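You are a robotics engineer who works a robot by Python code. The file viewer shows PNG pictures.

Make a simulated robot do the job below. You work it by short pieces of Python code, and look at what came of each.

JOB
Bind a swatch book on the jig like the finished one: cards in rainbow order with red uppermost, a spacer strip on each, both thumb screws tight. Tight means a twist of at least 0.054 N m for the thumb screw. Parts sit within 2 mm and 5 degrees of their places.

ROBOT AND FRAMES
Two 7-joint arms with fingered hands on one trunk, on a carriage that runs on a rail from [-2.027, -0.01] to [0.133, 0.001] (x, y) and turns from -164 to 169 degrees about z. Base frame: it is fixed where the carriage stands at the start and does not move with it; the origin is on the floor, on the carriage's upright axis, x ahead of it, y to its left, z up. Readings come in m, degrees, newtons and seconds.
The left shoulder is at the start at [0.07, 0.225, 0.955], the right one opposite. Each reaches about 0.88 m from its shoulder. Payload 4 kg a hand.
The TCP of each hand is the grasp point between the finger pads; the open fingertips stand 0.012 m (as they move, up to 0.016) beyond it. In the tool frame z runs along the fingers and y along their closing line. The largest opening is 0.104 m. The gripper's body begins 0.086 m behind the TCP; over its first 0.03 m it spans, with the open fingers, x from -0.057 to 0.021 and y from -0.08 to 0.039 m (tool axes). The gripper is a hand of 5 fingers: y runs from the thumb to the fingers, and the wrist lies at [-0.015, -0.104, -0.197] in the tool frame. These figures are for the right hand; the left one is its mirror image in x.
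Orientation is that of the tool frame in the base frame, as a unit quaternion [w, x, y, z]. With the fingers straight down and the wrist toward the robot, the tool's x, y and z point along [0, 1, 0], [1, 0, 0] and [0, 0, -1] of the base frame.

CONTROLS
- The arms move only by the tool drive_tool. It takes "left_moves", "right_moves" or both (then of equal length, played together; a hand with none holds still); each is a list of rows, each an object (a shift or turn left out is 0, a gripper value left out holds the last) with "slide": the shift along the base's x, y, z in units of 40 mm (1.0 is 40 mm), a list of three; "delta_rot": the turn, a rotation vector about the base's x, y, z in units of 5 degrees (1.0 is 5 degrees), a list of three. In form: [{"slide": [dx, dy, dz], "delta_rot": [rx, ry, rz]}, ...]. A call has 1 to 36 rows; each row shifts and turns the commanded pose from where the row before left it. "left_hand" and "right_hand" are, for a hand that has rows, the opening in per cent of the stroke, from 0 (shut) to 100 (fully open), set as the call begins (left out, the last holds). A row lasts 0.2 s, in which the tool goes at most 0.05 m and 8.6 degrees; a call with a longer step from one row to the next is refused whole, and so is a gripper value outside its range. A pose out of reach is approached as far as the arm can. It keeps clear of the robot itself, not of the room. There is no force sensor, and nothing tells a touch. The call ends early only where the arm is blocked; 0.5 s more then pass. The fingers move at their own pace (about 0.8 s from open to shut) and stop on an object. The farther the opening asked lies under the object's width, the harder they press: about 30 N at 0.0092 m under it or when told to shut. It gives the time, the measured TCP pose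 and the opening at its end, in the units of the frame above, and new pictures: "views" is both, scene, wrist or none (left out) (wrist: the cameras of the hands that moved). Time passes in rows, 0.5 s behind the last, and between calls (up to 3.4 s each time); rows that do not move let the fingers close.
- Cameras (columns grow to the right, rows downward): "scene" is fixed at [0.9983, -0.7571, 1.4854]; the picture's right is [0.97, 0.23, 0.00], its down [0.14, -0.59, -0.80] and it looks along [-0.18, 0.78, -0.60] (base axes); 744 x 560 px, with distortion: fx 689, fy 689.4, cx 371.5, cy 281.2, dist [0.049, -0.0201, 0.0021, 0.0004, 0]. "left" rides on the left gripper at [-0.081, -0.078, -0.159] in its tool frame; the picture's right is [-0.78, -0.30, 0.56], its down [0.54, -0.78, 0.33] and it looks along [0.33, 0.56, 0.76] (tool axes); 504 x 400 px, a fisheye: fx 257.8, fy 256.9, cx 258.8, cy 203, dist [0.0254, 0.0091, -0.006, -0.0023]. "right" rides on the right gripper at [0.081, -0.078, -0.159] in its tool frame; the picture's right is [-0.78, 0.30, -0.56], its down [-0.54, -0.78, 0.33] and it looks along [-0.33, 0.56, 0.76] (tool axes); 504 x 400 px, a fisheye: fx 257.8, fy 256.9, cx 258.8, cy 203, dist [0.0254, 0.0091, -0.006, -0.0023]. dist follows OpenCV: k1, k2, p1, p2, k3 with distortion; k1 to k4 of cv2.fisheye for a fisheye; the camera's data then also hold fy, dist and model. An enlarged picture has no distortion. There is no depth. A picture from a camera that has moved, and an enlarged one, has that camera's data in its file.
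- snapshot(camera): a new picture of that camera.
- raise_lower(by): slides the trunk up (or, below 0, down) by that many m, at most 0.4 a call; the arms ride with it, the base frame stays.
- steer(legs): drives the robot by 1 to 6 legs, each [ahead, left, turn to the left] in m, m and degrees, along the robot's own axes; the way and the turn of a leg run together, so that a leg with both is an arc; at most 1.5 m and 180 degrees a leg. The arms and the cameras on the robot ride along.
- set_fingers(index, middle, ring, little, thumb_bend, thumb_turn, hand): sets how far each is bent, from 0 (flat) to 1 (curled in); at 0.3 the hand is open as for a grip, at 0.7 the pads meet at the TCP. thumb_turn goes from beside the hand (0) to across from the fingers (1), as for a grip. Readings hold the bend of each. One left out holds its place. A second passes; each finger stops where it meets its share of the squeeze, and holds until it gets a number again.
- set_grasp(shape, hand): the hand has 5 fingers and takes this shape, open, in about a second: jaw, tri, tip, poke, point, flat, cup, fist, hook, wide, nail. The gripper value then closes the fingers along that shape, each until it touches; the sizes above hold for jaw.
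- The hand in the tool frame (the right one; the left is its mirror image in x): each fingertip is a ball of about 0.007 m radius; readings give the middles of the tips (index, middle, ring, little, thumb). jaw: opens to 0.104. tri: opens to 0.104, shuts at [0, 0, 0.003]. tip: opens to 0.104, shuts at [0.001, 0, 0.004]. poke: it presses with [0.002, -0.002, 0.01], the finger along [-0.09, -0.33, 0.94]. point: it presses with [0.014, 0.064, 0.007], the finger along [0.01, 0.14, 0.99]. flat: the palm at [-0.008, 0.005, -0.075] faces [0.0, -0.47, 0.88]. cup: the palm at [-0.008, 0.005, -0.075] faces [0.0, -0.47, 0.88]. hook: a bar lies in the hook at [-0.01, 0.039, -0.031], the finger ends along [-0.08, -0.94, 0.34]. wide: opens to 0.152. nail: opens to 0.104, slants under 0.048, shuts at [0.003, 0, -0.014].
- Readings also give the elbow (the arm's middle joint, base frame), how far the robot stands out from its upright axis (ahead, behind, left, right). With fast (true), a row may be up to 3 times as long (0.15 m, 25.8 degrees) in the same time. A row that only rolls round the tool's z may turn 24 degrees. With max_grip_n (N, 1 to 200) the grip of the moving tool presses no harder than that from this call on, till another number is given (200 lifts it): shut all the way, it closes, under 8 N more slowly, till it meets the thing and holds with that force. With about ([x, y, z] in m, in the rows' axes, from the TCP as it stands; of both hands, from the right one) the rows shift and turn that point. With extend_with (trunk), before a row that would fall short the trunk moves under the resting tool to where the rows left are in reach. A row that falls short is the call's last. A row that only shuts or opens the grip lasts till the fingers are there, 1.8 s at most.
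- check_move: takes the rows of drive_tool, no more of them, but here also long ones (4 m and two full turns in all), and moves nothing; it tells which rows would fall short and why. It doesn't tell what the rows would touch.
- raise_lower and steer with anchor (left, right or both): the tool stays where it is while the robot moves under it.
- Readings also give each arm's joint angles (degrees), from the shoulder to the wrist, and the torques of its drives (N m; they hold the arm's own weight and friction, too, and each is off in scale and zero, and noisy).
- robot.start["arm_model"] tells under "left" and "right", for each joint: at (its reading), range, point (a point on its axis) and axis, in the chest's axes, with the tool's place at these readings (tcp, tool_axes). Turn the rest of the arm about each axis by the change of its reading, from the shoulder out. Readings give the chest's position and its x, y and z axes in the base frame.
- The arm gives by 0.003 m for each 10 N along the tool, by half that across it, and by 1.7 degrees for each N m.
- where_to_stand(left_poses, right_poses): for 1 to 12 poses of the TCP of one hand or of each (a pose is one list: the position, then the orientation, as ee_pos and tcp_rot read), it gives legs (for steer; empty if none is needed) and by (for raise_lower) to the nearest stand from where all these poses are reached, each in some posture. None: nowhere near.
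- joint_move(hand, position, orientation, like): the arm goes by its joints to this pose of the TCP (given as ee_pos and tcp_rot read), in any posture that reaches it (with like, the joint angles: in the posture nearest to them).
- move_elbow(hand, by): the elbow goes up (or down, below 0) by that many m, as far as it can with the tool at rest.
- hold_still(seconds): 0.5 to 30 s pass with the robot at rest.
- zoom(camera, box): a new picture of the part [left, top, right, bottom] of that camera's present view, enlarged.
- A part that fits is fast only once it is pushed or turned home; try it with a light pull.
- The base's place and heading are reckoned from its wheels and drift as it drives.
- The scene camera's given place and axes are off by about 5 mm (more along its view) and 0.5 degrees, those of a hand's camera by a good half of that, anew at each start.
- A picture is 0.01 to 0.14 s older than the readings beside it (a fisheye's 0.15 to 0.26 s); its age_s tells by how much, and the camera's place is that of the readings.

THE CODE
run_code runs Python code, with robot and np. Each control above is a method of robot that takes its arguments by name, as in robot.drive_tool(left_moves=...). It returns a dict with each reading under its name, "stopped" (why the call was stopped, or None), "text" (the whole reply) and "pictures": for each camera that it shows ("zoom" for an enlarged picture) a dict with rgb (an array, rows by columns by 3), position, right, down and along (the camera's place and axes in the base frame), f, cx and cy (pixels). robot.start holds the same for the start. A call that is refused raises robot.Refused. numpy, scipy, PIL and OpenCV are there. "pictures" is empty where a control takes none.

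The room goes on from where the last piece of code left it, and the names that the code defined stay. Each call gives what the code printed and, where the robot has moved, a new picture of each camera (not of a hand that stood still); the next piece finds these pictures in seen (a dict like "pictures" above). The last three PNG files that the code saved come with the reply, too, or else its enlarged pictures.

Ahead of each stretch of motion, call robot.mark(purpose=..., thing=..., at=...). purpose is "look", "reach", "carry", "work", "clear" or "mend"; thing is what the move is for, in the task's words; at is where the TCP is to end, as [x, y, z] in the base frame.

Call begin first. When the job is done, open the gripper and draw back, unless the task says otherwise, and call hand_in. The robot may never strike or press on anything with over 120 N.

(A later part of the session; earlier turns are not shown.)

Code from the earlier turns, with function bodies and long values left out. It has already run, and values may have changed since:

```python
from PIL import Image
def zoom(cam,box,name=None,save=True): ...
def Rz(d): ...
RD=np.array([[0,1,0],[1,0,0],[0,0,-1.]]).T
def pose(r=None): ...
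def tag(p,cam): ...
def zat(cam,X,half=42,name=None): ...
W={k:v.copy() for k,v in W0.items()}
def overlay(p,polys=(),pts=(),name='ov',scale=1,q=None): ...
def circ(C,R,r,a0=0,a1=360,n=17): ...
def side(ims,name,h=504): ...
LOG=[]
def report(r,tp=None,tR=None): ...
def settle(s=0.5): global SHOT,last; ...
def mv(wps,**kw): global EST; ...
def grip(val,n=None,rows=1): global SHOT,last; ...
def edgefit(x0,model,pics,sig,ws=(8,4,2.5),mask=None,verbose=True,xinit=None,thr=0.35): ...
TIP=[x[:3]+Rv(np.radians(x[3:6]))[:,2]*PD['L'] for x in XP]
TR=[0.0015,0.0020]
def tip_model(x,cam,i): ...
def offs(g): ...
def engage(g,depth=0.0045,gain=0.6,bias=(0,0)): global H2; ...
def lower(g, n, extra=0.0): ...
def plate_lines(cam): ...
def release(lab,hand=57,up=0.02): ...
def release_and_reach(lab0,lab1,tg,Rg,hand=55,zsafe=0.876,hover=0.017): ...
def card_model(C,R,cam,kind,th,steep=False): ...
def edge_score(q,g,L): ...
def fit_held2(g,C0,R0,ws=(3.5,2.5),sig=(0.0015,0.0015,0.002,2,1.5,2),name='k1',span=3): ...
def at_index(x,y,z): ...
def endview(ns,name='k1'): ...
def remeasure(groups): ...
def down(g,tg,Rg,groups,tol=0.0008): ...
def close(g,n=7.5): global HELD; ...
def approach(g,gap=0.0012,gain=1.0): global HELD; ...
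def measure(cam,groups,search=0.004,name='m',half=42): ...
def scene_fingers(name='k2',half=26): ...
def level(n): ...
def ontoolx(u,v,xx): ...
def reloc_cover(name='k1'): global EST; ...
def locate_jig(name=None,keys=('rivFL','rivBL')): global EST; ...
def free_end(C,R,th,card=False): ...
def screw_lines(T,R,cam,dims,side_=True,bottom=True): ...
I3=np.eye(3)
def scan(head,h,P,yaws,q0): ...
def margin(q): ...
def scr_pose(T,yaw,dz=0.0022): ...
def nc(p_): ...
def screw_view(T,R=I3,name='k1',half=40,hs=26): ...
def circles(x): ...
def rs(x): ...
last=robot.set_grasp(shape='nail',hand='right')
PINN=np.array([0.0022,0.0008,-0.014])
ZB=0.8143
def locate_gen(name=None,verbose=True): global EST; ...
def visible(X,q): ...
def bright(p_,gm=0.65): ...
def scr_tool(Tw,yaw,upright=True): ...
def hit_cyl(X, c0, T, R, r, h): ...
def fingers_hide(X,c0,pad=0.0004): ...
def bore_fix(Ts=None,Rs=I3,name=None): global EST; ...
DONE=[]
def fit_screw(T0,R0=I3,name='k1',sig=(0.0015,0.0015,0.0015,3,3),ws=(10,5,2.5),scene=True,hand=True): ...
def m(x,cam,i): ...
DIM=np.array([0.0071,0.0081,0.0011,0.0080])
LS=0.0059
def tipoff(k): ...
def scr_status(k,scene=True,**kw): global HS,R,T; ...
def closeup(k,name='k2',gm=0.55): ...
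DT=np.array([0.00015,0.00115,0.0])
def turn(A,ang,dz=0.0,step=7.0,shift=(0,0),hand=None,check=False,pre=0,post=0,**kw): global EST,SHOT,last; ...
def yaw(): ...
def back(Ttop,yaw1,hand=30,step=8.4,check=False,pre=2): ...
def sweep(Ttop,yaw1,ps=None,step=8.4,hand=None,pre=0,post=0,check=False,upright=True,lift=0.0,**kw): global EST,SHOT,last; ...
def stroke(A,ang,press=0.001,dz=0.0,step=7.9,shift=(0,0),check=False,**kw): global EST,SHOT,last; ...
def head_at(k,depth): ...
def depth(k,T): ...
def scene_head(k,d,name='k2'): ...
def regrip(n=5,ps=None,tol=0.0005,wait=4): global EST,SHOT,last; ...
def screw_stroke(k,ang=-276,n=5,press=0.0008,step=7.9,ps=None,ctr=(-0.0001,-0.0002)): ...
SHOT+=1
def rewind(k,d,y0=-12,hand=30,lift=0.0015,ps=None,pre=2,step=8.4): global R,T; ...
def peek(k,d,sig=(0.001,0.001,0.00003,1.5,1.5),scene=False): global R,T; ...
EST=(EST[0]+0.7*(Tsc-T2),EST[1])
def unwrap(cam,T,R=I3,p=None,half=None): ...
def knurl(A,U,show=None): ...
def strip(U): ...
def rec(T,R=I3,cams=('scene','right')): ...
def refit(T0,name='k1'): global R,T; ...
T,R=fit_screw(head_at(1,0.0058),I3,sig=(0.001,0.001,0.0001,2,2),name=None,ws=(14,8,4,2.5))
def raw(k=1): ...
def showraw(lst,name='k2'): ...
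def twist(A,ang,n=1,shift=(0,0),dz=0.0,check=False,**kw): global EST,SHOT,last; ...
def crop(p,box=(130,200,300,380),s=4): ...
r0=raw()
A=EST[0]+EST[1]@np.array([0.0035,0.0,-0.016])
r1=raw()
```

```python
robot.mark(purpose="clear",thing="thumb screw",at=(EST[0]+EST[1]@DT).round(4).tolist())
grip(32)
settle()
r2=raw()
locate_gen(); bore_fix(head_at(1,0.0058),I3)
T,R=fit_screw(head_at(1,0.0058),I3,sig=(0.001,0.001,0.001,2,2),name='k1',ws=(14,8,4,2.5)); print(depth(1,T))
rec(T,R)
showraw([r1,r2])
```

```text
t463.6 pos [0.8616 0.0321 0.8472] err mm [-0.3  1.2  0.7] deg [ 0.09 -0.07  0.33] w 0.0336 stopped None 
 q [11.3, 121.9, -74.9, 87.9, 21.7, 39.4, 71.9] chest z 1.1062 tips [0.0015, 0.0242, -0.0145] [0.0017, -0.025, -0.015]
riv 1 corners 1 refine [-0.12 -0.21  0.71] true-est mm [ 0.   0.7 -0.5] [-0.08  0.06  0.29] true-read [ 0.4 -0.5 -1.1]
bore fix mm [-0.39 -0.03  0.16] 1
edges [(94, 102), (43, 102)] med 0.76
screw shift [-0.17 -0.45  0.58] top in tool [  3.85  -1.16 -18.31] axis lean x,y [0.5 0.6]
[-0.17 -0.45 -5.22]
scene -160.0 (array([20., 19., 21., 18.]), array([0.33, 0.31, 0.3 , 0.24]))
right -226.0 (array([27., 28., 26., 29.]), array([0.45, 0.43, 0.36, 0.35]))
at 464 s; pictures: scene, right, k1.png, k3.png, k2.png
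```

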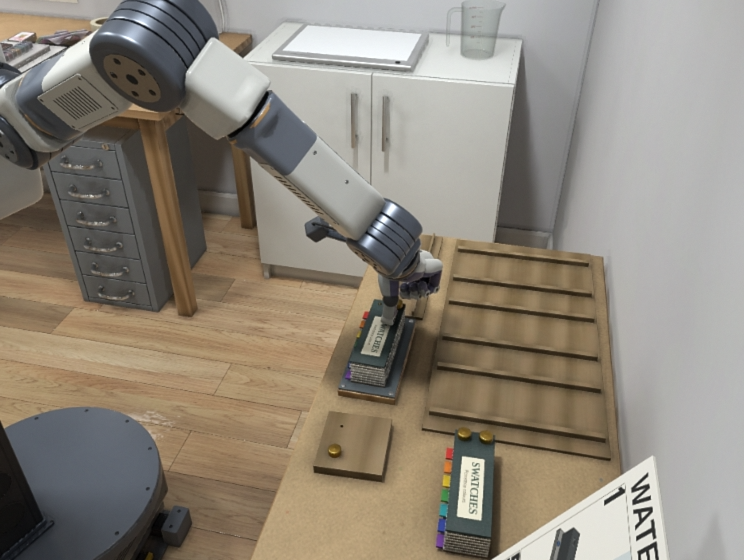

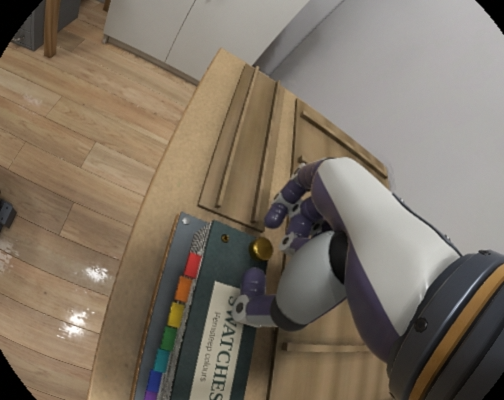

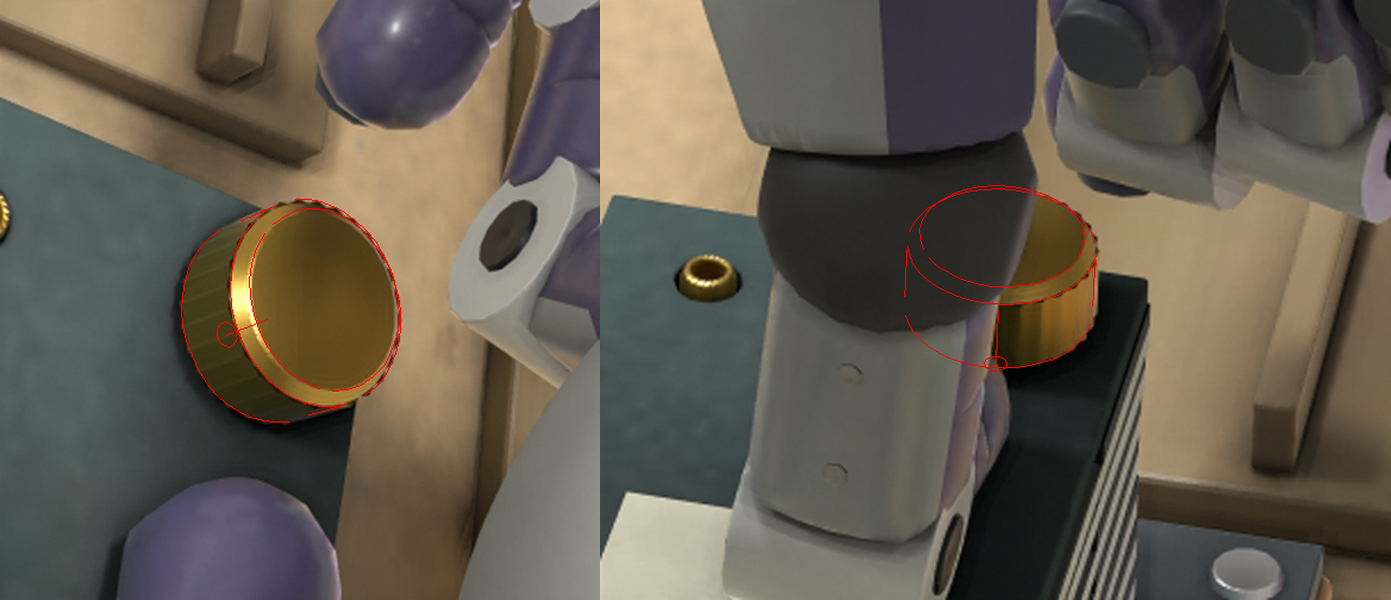

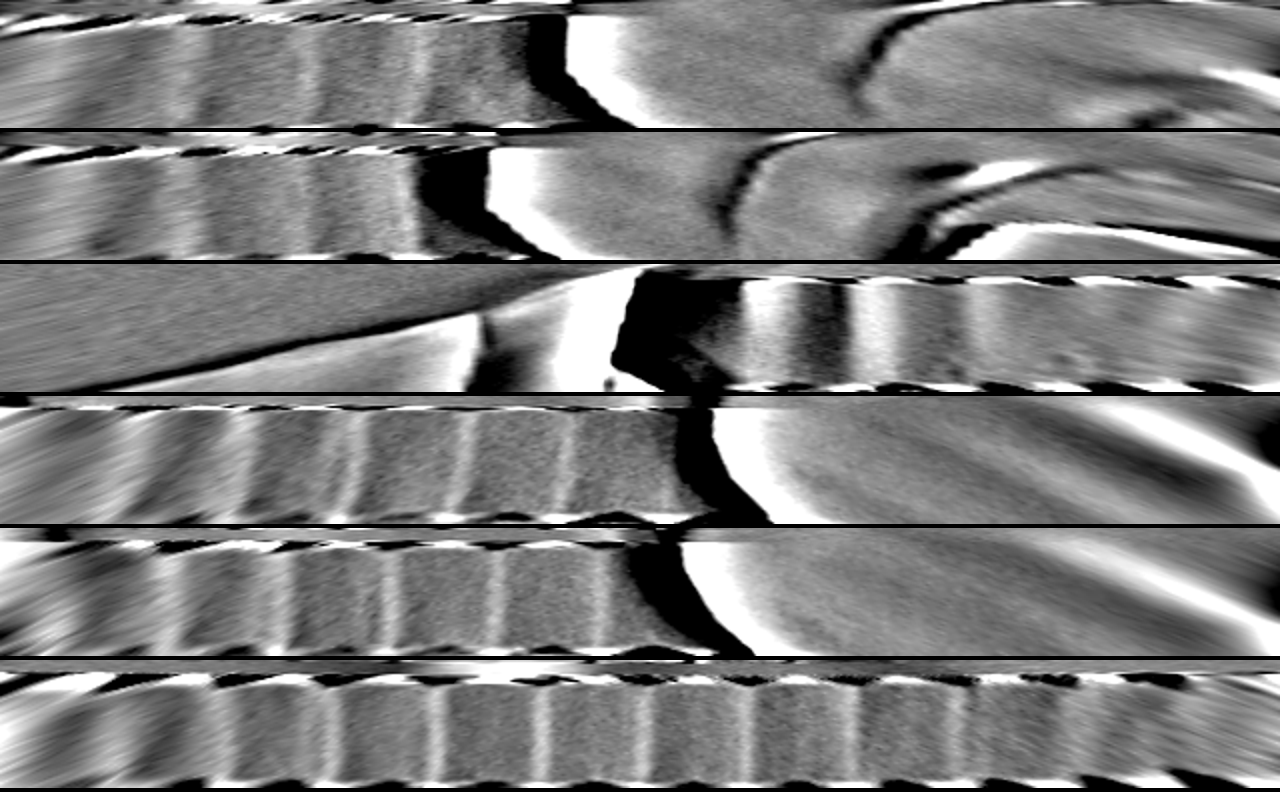

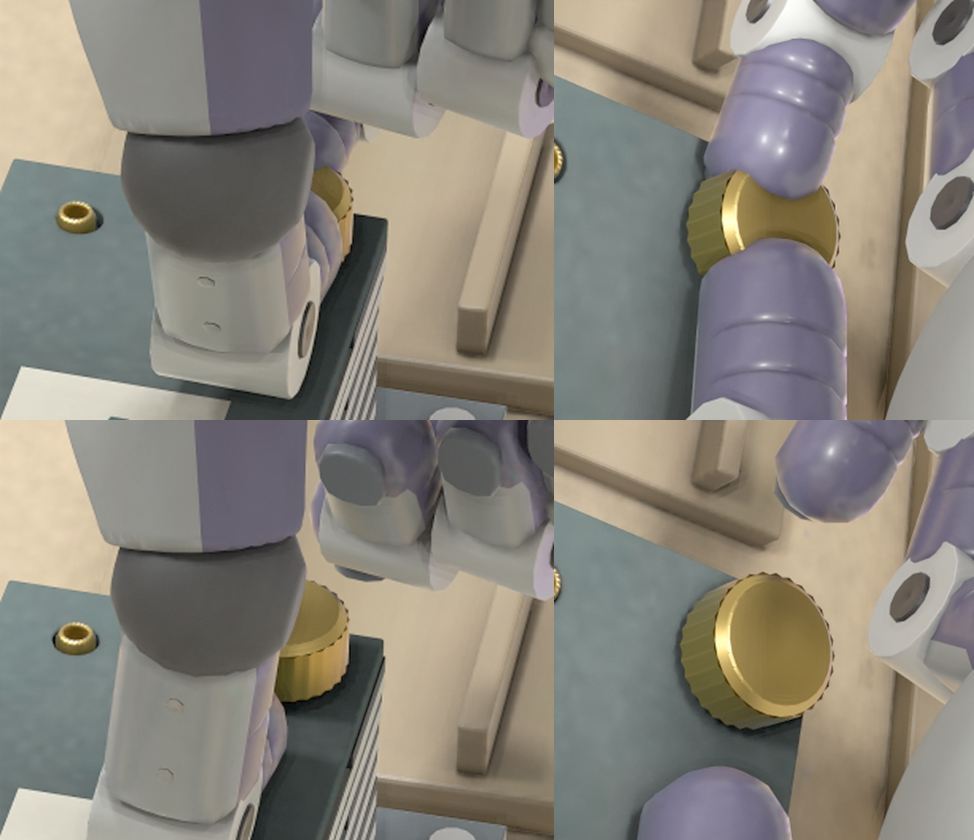

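```python
DONE.append(1)
print(W['scr1'],W['scr2'],ZB,PINN)
T2,R2=fit_screw(W['scr2'],I3,hand=False,sig=(0.001,0.001,0.00005,1,1),name='k1'); print(T2)
EST=(LOG[-1][0].copy(),LOG[-1][1].copy())
print(EST[0],pose()[0],yaw())
Rg=Rz(-58)@RD
tg=np.r_[W['scr2'][:2],ZB+0.0066]-Rg@PINN
p0=EST[0]
y0=yaw()
wps=[(p0+[0,0,0.022],Rz(y0+3)@RD,0.02)]
for f in (0.33,0.66): wps.append((p0+(tg-p0)*f*[1,1,0]+[0,0,0.03],Rz(y0+(-58-y0)*f)@RD))
wps.append((np.r_[tg[:2],p0[2]+0.012],Rz(-64)@RD)); wps.append((tg+[0,0,0.02],Rg,0.025))
mv(wps,check=True,w=8.0)
```

```text
[ 0.829  -0.177   0.8228] [ 0.8329 -0.2214  0.8229] 0.8143 [ 0.0022  0.0008 -0.014 ]
edges [(94, 102)] med 0.77
screw shift [-0.74  0.71  0.  ] top in tool [ -13.13 -253.9    21.74] axis lean x,y [-0.6 -0.6]
[ 0.8321 -0.2207  0.8229]
[0.8619 0.0309 0.8465] [0.8616 0.0321 0.8471] -280.083713001373
31 every row is in reach
right fingertips at the last pose, as now bent (base frame): [[0.845, -0.24, 0.842], [0.821, -0.222, 0.876], [0.806, -0.228, 0.884], [0.796, -0.233, 0.89], [0.819, -0.199, 0.843]]
at 464 s; pictures: scene, k1.png
```

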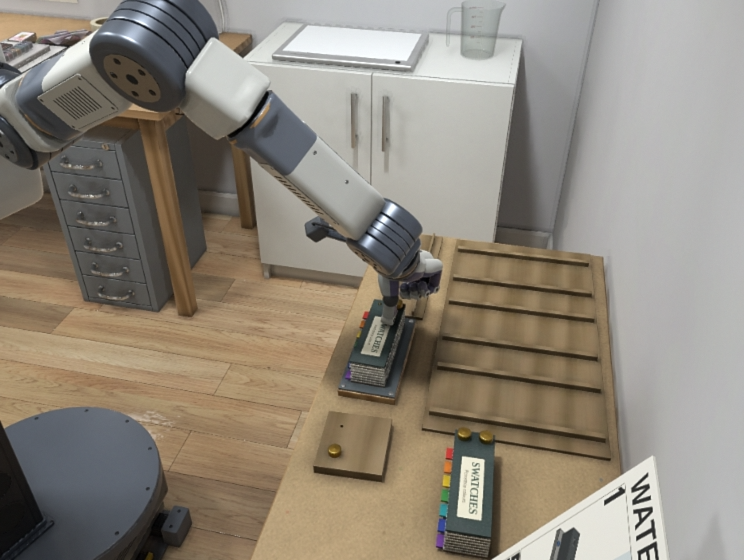

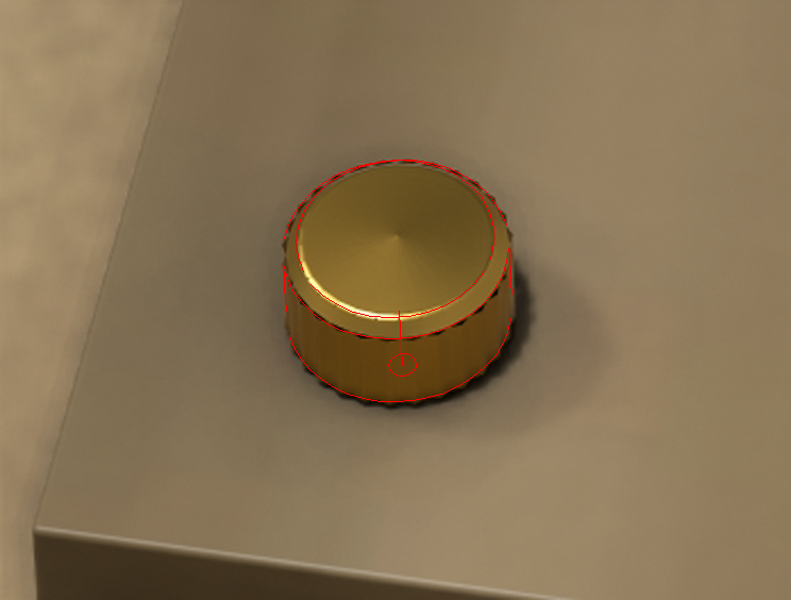

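```python
W['scr2']=T2.copy()
tg=np.r_[W['scr2'][:2],ZB+0.0066]-Rg@PINN
wps=[(p0+[0,0,0.022],Rz(y0+3)@RD,0.02)]
for f in (0.33,0.66): wps.append((p0+(tg-p0)*f*[1,1,0]+[0,0,0.03],Rz(y0+(-58-y0)*f)@RD))
wps.append((np.r_[tg[:2],p0[2]+0.012],Rz(-64)@RD)); wps.append((tg+[0,0,0.014],Rg,0.025))
robot.mark(purpose="reach",thing="thumb screw",at=tg.round(4).tolist())
mv(wps,w=8.0,hand=27)
settle()
locate_gen('k3')
T,R=fit_screw(W['scr2'],I3,sig=(0.001,0.001,0.0002,1,1),name='k1',scene=False,ws=(24,14,8,4,2.5)); print(T)
Tb,Rb=fit_screw(head_at(1,0.0058),I3,hand=False,sig=(0.001,0.0003,0.001,1,1),name='k2'); print(depth(1,Tb))
```

```text
t471.0 pos [ 0.8303 -0.2208  0.8218] err mm [0.5 0.4 0.9] deg [-0.05 -0.25  0.27] w 0.0274 stopped None 
 q [13.1, 129.1, -91.9, 106.3, -108.6, 33.0, -44.0] chest z 1.106 tips [0.0022, 0.0204, -0.0131] [0.0026, -0.0219, -0.0142]
riv 2 corners 2 refine [-0.01  0.06 -0.18] true-est mm [0.2 2.1 0.1] [ 0.05 -0.11  0.28] true-read [-0.4  1.7 -0.9]
edges [(94, 102)] med 0.84
screw shift [ 0.15  0.1  -0.03] top in tool [ 1.07  2.41 -1.83] axis lean x,y [-0.1 -1.1]
[ 0.8323 -0.2206  0.8229]
edges [(100, 102)] med 0.56
screw shift [-0.17 -0.02  0.34] top in tool [ 157.83 -196.77  -42.59] axis lean x,y [-0.7  0.6]
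[-0.17 -0.02 -5.46]
at 472 s; pictures: scene, right, k3.png, k1.png, k2.png
```

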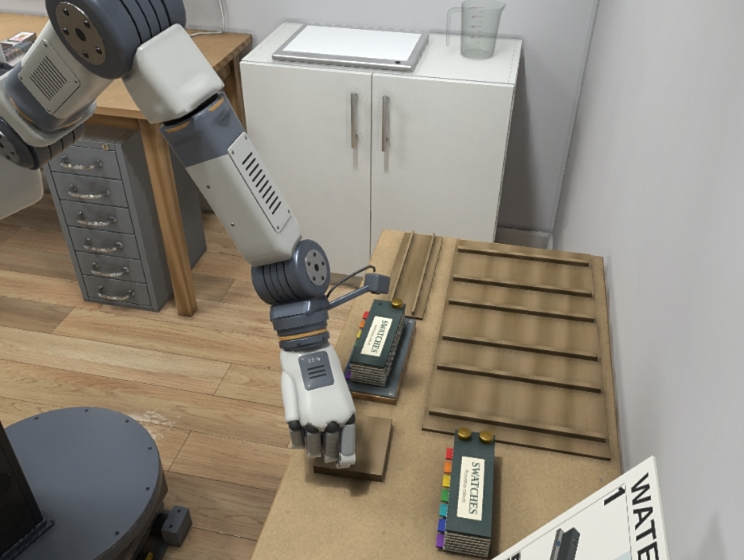

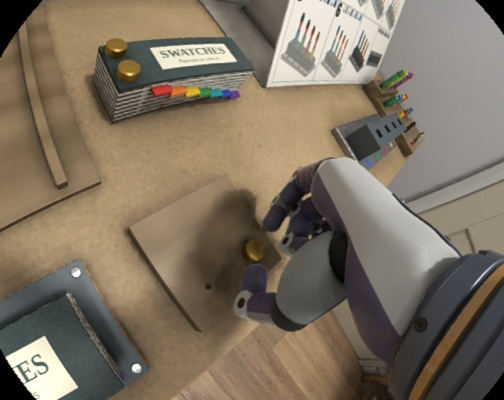

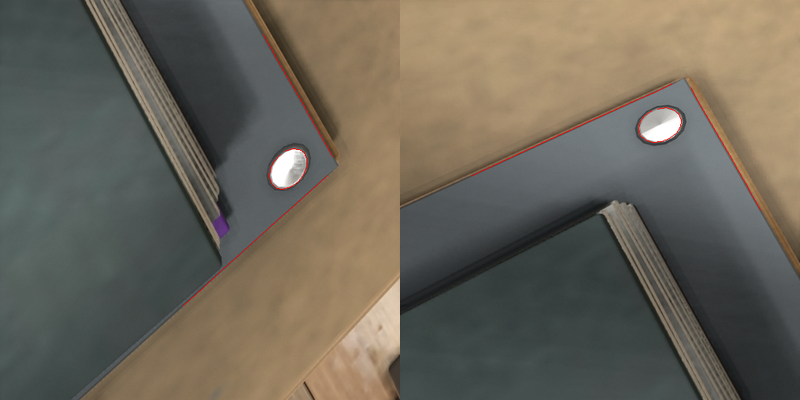

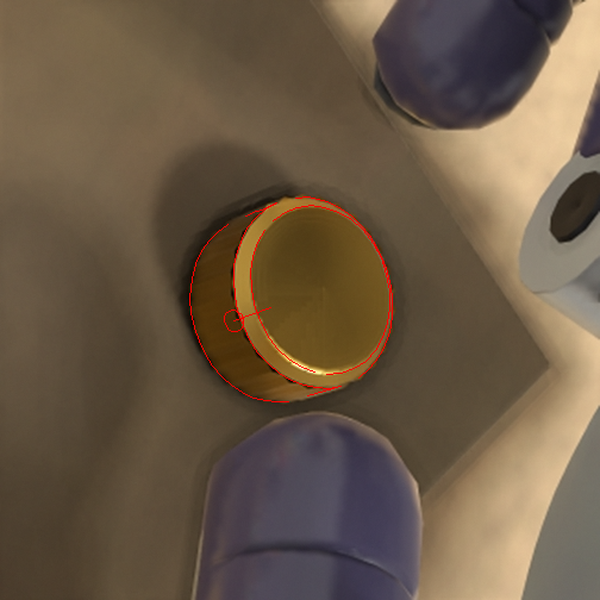

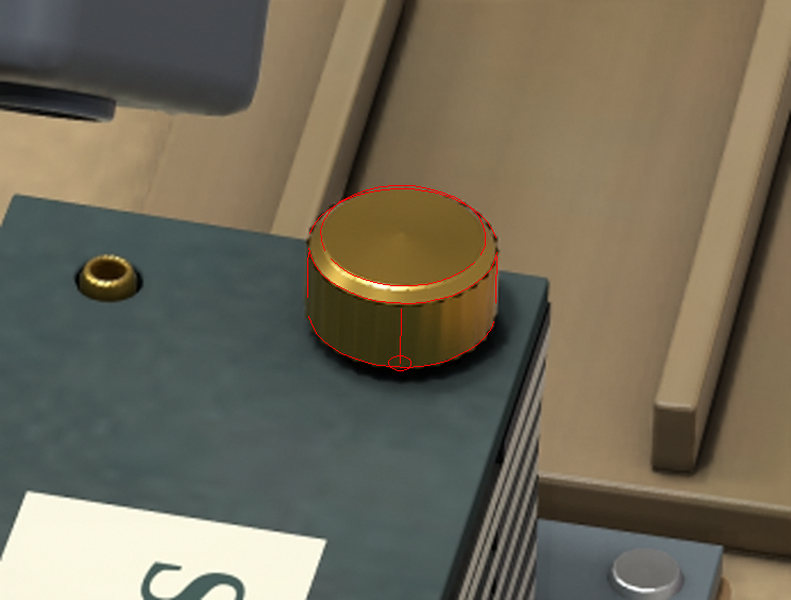

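```python
a=tag(zoom('right',[92,25,152,85]),'right'); 
b=zat('scene',np.array([0.992,-0.19,0.845]),22)
side([bright(a,0.6),bright(b,0.6)],'k1',h=700)
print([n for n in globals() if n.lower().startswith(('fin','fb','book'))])
```

```text
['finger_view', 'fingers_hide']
at 472 s; pictures: k1.png
```

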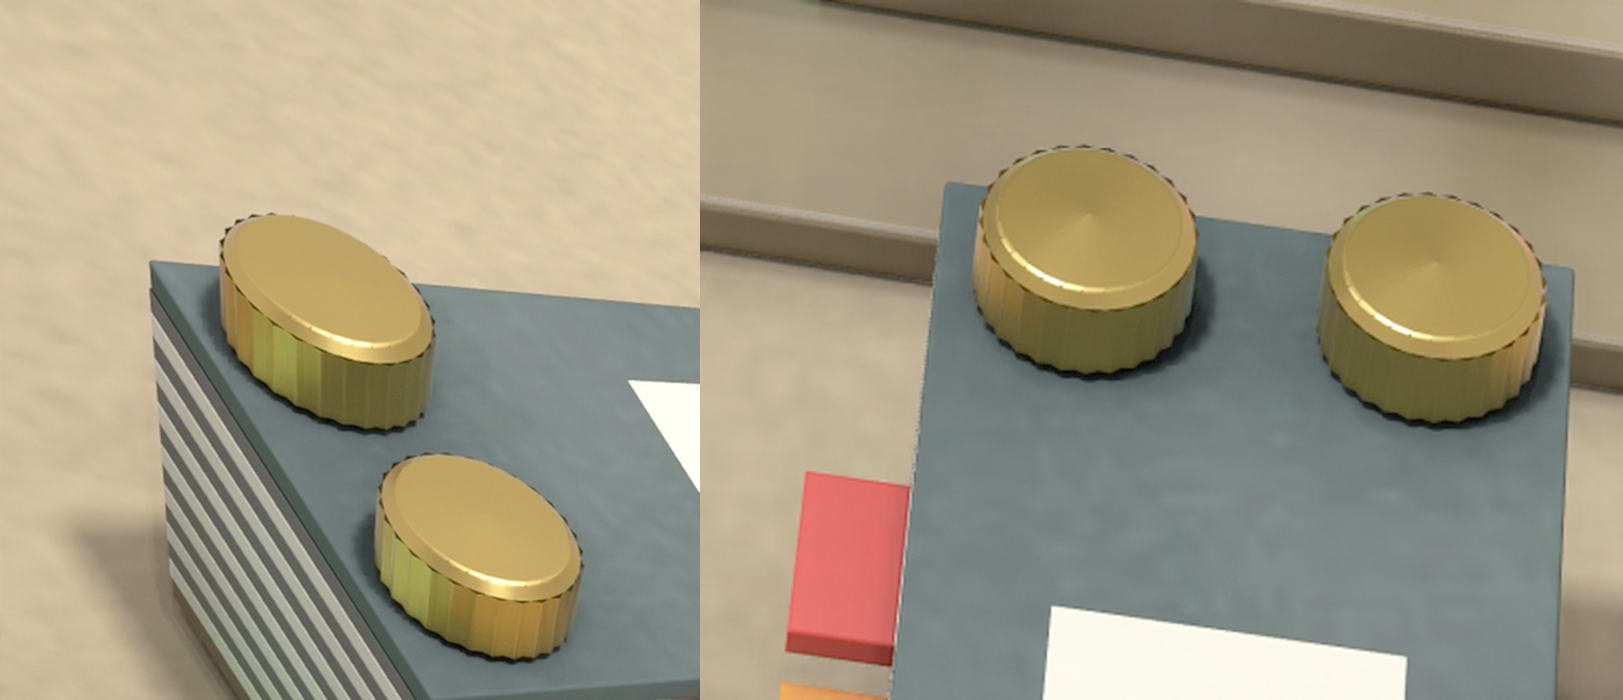

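```python
PS=np.array([0.0024,0.0002,-0.0160])
W['scr2']=T.copy()
tg=T-Rg@PS
mv([(tg+[0,0,0.007],Rg,0.006),(tg,Rg,0.004)])
settle()
locate_gen()
T,R=fit_screw(W['scr2'],I3,sig=(0.001,0.001,0.0002,1,1),name='k1',scene=False,ws=(14,8,4,2.5)); print(T)
```

```text
t472.8 pos [ 0.83   -0.2235  0.8069] err mm [-0.1 -1.8  0. ] deg [-0.08 -0.14  0.16] w 0.0274 stopped None 
 q [13.6, 127.1, -92.9, 105.5, -111.0, 33.0, -41.5] chest z 1.106 tips [0.0032, 0.0212, -0.0143] [0.0026, -0.0219, -0.0142]
riv 2 corners 2 refine [-0.06  0.03 -0.23] true-est mm [-0.4  0.5  1.1] [-0.01 -0.14  0.25] true-read [-0.1  2.1  1. ]
edges [(96, 102)] med 0.53
screw shift [ 0.11 -0.15 -0.02] top in tool [  2.47   1.08 -14.86] axis lean x,y [-0.3 -0.6]
[ 0.8324 -0.2207  0.8229]
at 473 s; pictures: scene, right, k1.png
```

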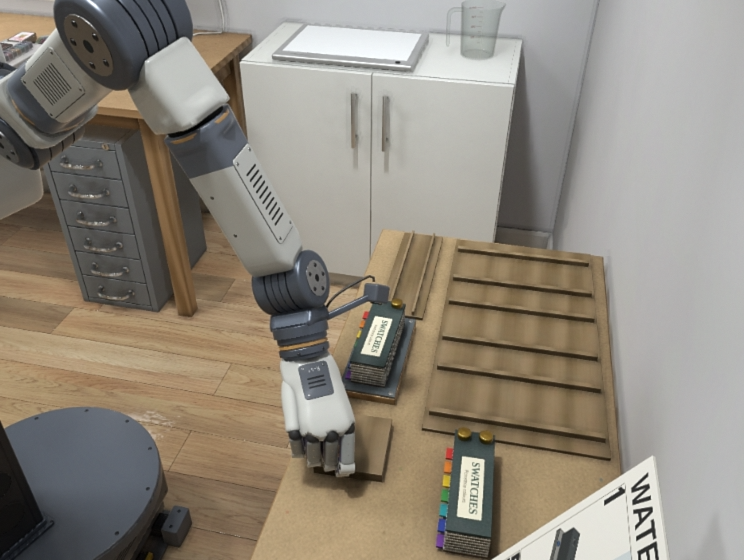

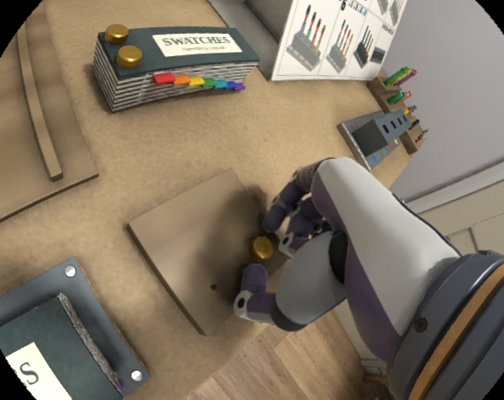

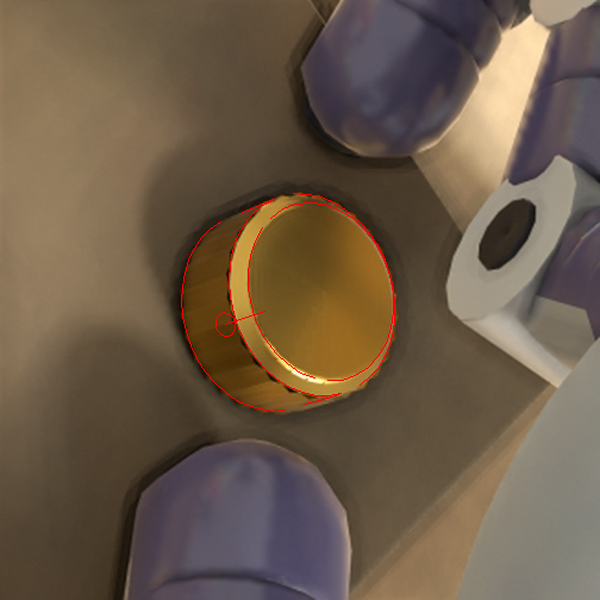

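```python
regrip(5,ps=np.array([0.0025,0.0004,-0.0159]))
print(last['right_width'])
if 0.008<last['right_width']<0.0145:
    robot.mark(purpose="carry",thing="thumb screw",at=(TIP[0]+[0,0,DIM[3]+LS+0.0015-0.0158]).round(4).tolist())
    mv([(EST[0]+[0,0,0.016],None,0.008)])
settle()
locate_gen()
T,R=fit_screw(EST[0]+EST[1]@np.array([0.0026,0.0002,-0.0158]),I3,sig=(0.001,0.001,0.0004,3,3),name='k1',scene=False,ws=(14,8,4,2.5))
HS=(EST[1].T@(T-EST[0]),EST[1].T@R)
```

```text
regrip shift [ 0.34 -0.59 -1.04]
t474.7 pos [ 0.8297 -0.2231  0.8066] err mm [-0.4 -1.4 -0.3] deg [ 0.07 -0.08 -0.09] w 0.011 stopped None 
 q [13.6, 127.0, -93.0, 105.5, -111.2, 33.0, -41.3] chest z 1.106 tips [0.0036, 0.0129, -0.0143] [0.0036, -0.0141, -0.0147]
0.011
t475.7 pos [ 0.8308 -0.2207  0.8213] err mm [ 0.7  1.  -1.6] deg [-0.07 -0.01 -0.09] w 0.0106 stopped None 
 q [13.0, 129.3, -92.1, 106.3, -108.5, 32.7, -44.1] chest z 1.106 tips [0.0034, 0.012, -0.0134] [0.0036, -0.0141, -0.0147]
riv 2 corners 2 refine [-0.04  0.02 -0.19] true-est mm [-0.3  1.  -0.5] [0.1  0.06 0.02] true-read [-0.8  0.1  1.2]
edges [(54, 102)] med 0.46
screw shift [ 0.46  0.4  -0.45] top in tool [  3.2    0.11 -15.34] axis lean x,y [ 0.5 -1.5]
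at 476 s; pictures: scene, right, k1.png
```

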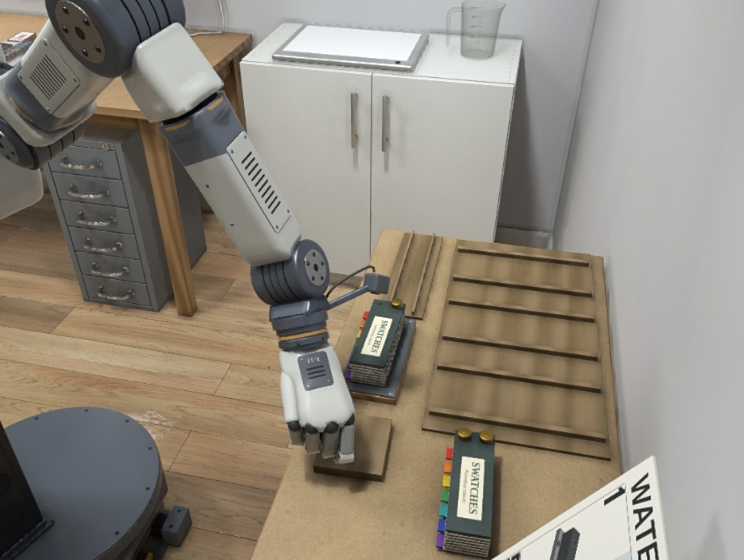

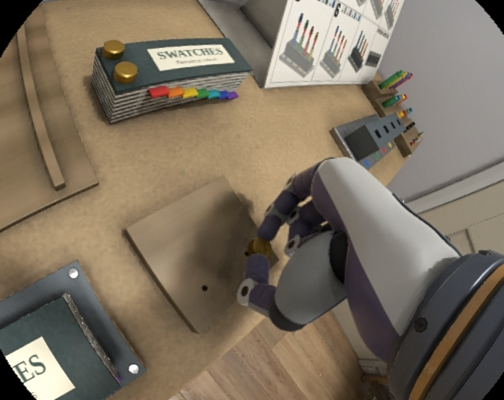

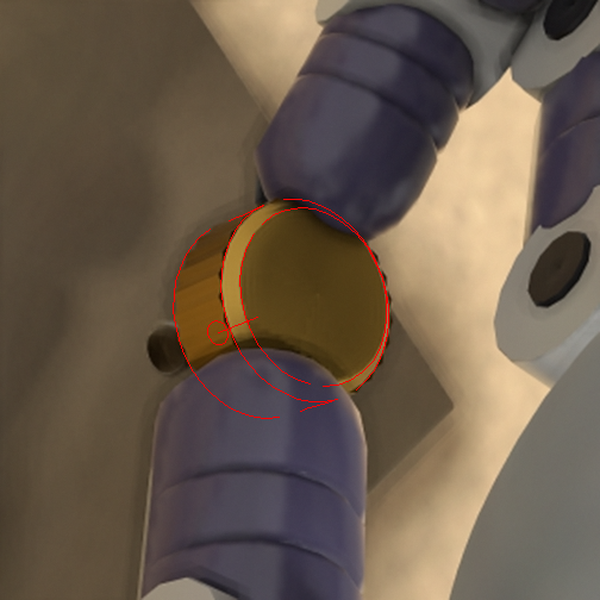

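```python
TIPN=[t.copy() for t in TIP]
p=zat('scene',TIP[0],9)
x=edgefit(np.zeros(3),lambda x,cam,i:[circ(TIP[0]+x,I3,TR[0],0,350,36),circ(TIP[0]+x,I3,TR[1],0,350,36)],[p],[0.001,0.001,0.00003],ws=(10,5,2.5),thr=0.2)
print(TR,(x*1e3).round(2)); overlay(p,[circ(TIP[0]+x,I3,TR[0]),circ(TIP[0]+x,I3,TR[1])],name='k1')
Tw=TIP[0]+x+[0,0,DIM[3]+LS+0.004]
pt,Rt=scr_tool(Tw,-133)
p0=EST[0]
wps=[(np.r_[p0[:2]+[0,0.012],0.872],Rz(-62)@RD,0.025),(np.r_[0.5*(p0[:2]+pt[:2]),0.885],Rz(-100)@RD),(pt+[0,-0.008,0.018],Rt),(pt,Rt,0.008)]
mv(wps,check=True); print(pt)
```

```text
edges [(63, 72)] med 0.3
[0.0015, 0.002] [-0.05  0.09  0.  ]
15 every row is in reach
right fingertips at the last pose, as now bent (base frame): [[0.824, 0.022, 0.872], [0.827, 0.041, 0.915], [0.817, 0.055, 0.922], [0.81, 0.062, 0.928], [0.843, 0.041, 0.873]]
[0.8299 0.0334 0.8581]
at 476 s; pictures: scene, k1.png
```

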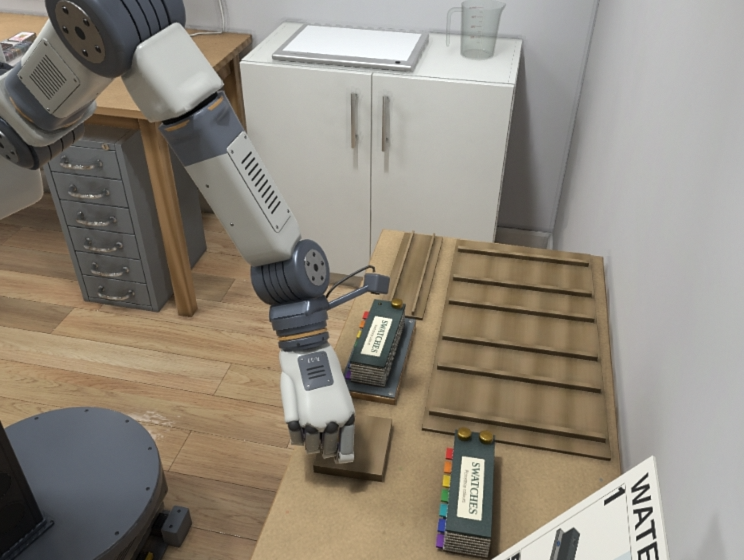

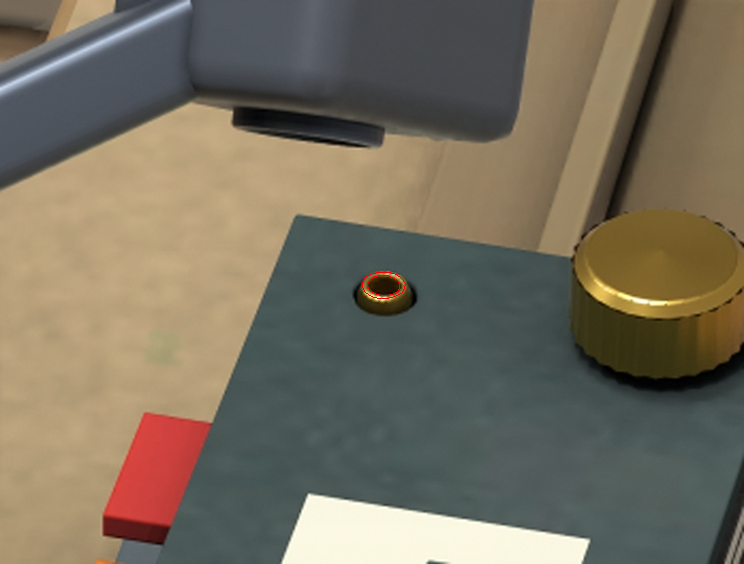

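```python
TIP[0]=TIP[0]+x
mv(wps)
settle()
scr_status(0,ws=(14,8,4,2.5))
closeup(0)
```

```text
t479.5 pos [0.8299 0.032  0.8587] err mm [ 0.  -1.4  0.6] deg [ 0.19  0.43 -0.18] w 0.0105 stopped None 
 q [-23.2, 114.7, -23.6, 74.2, -50.5, 94.2, -5.2] chest z 1.106 tips [0.0034, 0.012, -0.0134] [0.0015, -0.0151, -0.0154]
riv 2 corners 2 refine [0.14 0.04 0.38] true-est mm [ 1.2 -0.7  0.7] [ 0.2   0.24 -0.13] true-read [1.4 0.8 0.2]
no bore seen
edges [(61, 102), (59, 102)] med 0.64
screw shift [-0.34 -0.01 -0.19] top in tool [  2.96   0.34 -15.15] axis lean x,y [ 0.9 -0.4]
tip - bore [ 0.72 -0.71  4.49] w 0.0105 q [-23.1, 114.7, -23.7, 74.3, -50.5, 94.1, -5.3] tq [8.63, 21.36, 3.17, -2.32, -0.02, 1.06, 0.2]
at 480 s; pictures: scene, right, k1.png, k2.png
```

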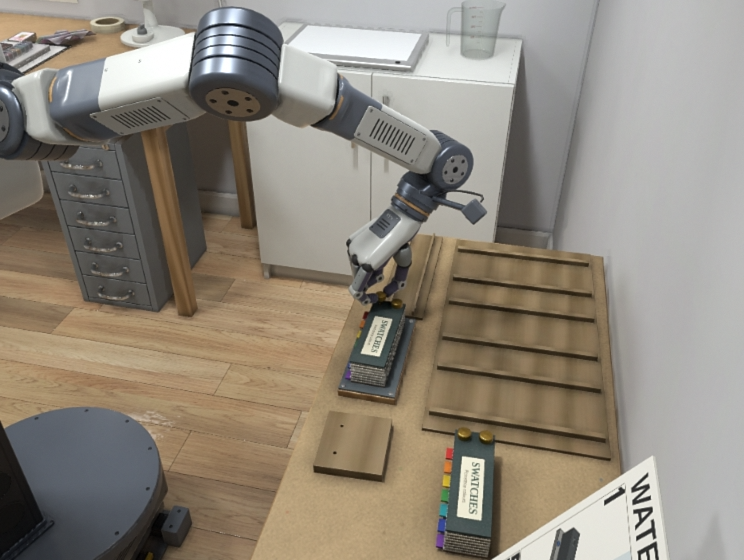

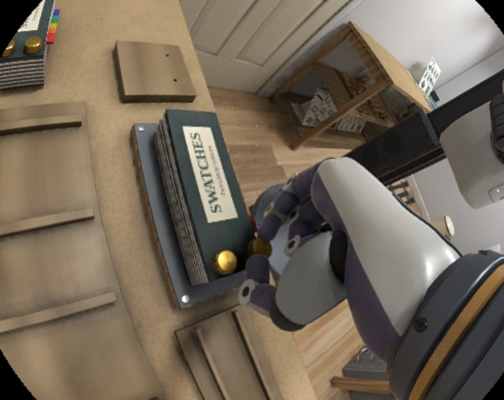

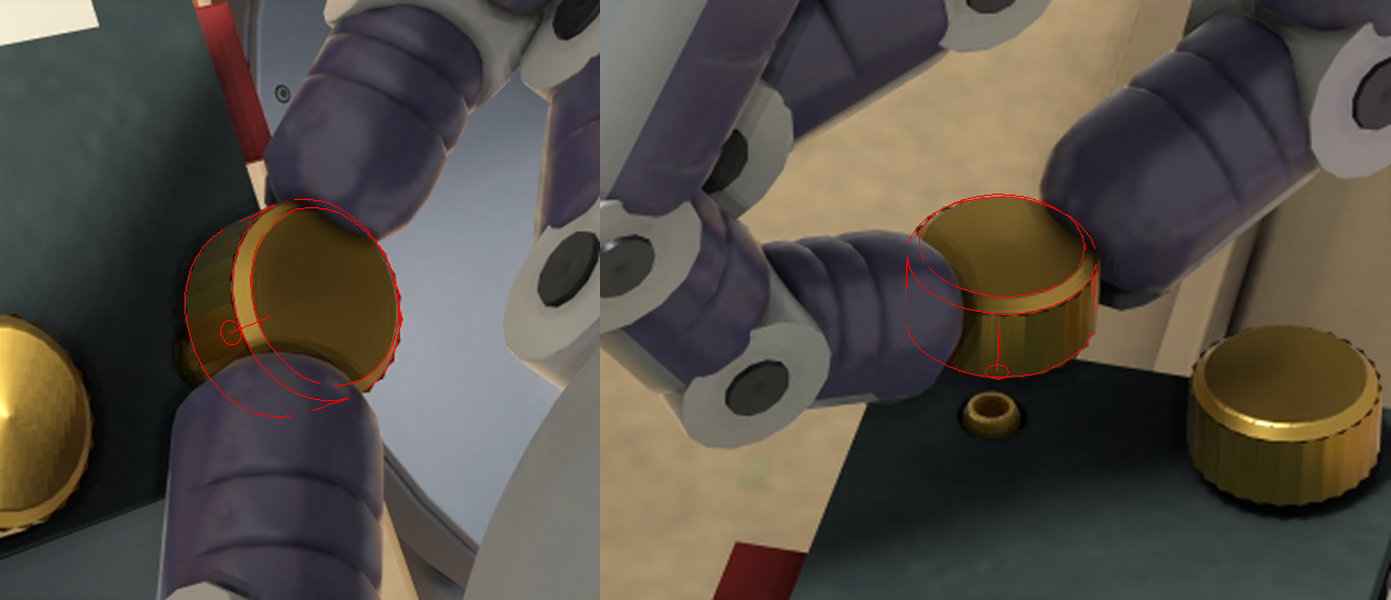

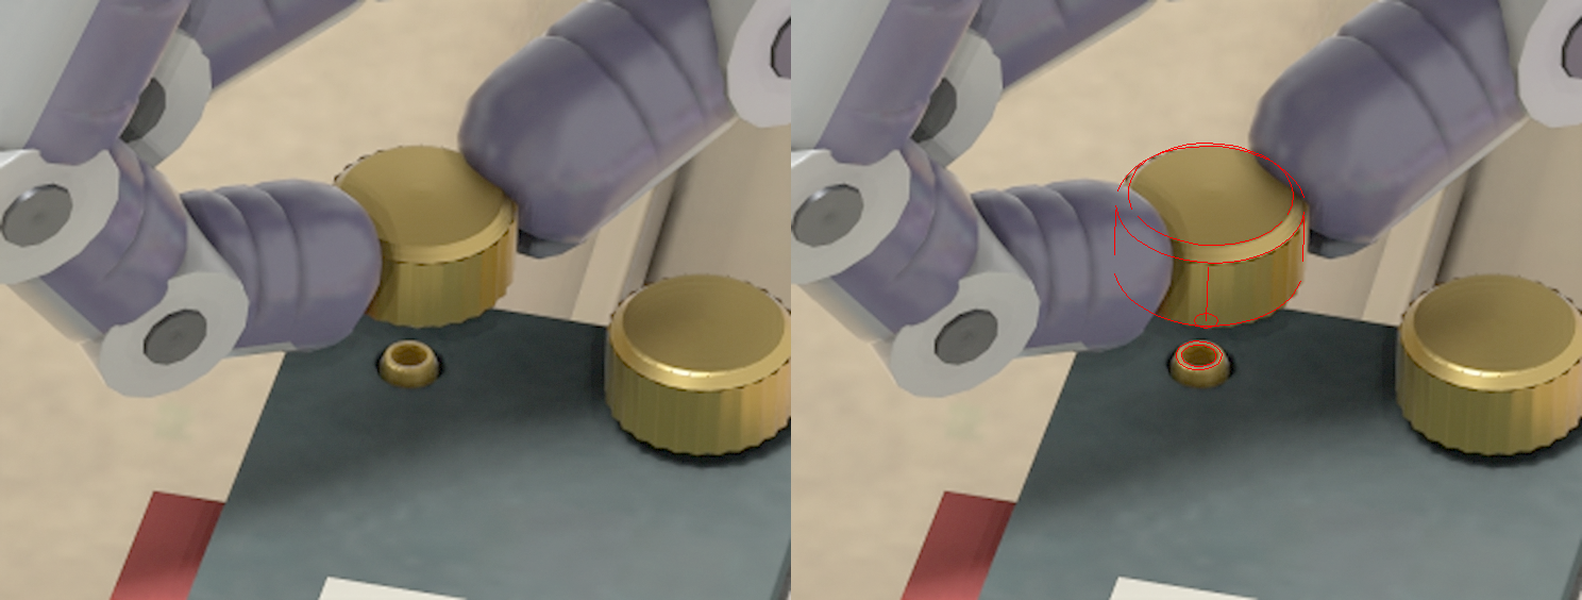

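```python
Tb,Rb=fit_screw(head_at(1,0.0056),I3,sig=(0.001,0.001,0.001,1,1),name='k3'); print('head B',depth(1,Tb))
pt,Rt=scr_tool(TIP[0]+[0,0,DIM[3]+LS+0.0008],-133)
print((pt-EST[0])*1e3)
mv([(pt+[0,0,0.0015],Rt,0.003),(pt,Rt,0.002)])
settle()
scr_status(0)
closeup(0)
```

```text
edges [(87, 102), (97, 102)] med 0.73
screw shift [-0.2  -0.15  0.23] top in tool [ 20.7  -17.51  -5.93] axis lean x,y [-1.1  0.4]
head B [-0.2  -0.15 -5.37]
[-0.7081  0.693  -3.7389]
t480.8 pos [0.8303 0.0326 0.8549] err mm [-0.1 -0.7 -0.1] deg [ 0.1  -0.03 -0.18] w 0.0106 stopped None 
 q [-23.4, 114.9, -23.6, 75.3, -51.0, 92.8, -4.0] chest z 1.106 tips [0.0031, 0.0128, -0.0128] [0.0015, -0.0151, -0.0154]
riv 2 corners 2 refine [0.1  0.06 0.22] true-est mm [-0.1  0.9  0.1] [ 0.33 -0.18 -0.17] true-read [0.3 1.4 0.2]
no bore seen
edges [(59, 102), (57, 102)] med 0.6
screw shift [-0.05  0.09 -0.12] top in tool [  2.86   0.31 -15.03] axis lean x,y [-0.3  0.3]
tip - bore [-0.11  0.86  0.74] w 0.0107 q [-23.3, 114.9, -23.6, 75.4, -51.0, 92.7, -3.9] tq [8.36, 20.81, 2.5, -2.25, -0.06, 0.98, 0.24]
at 482 s; pictures: scene, right, k3.png, k1.png, k2.png
```

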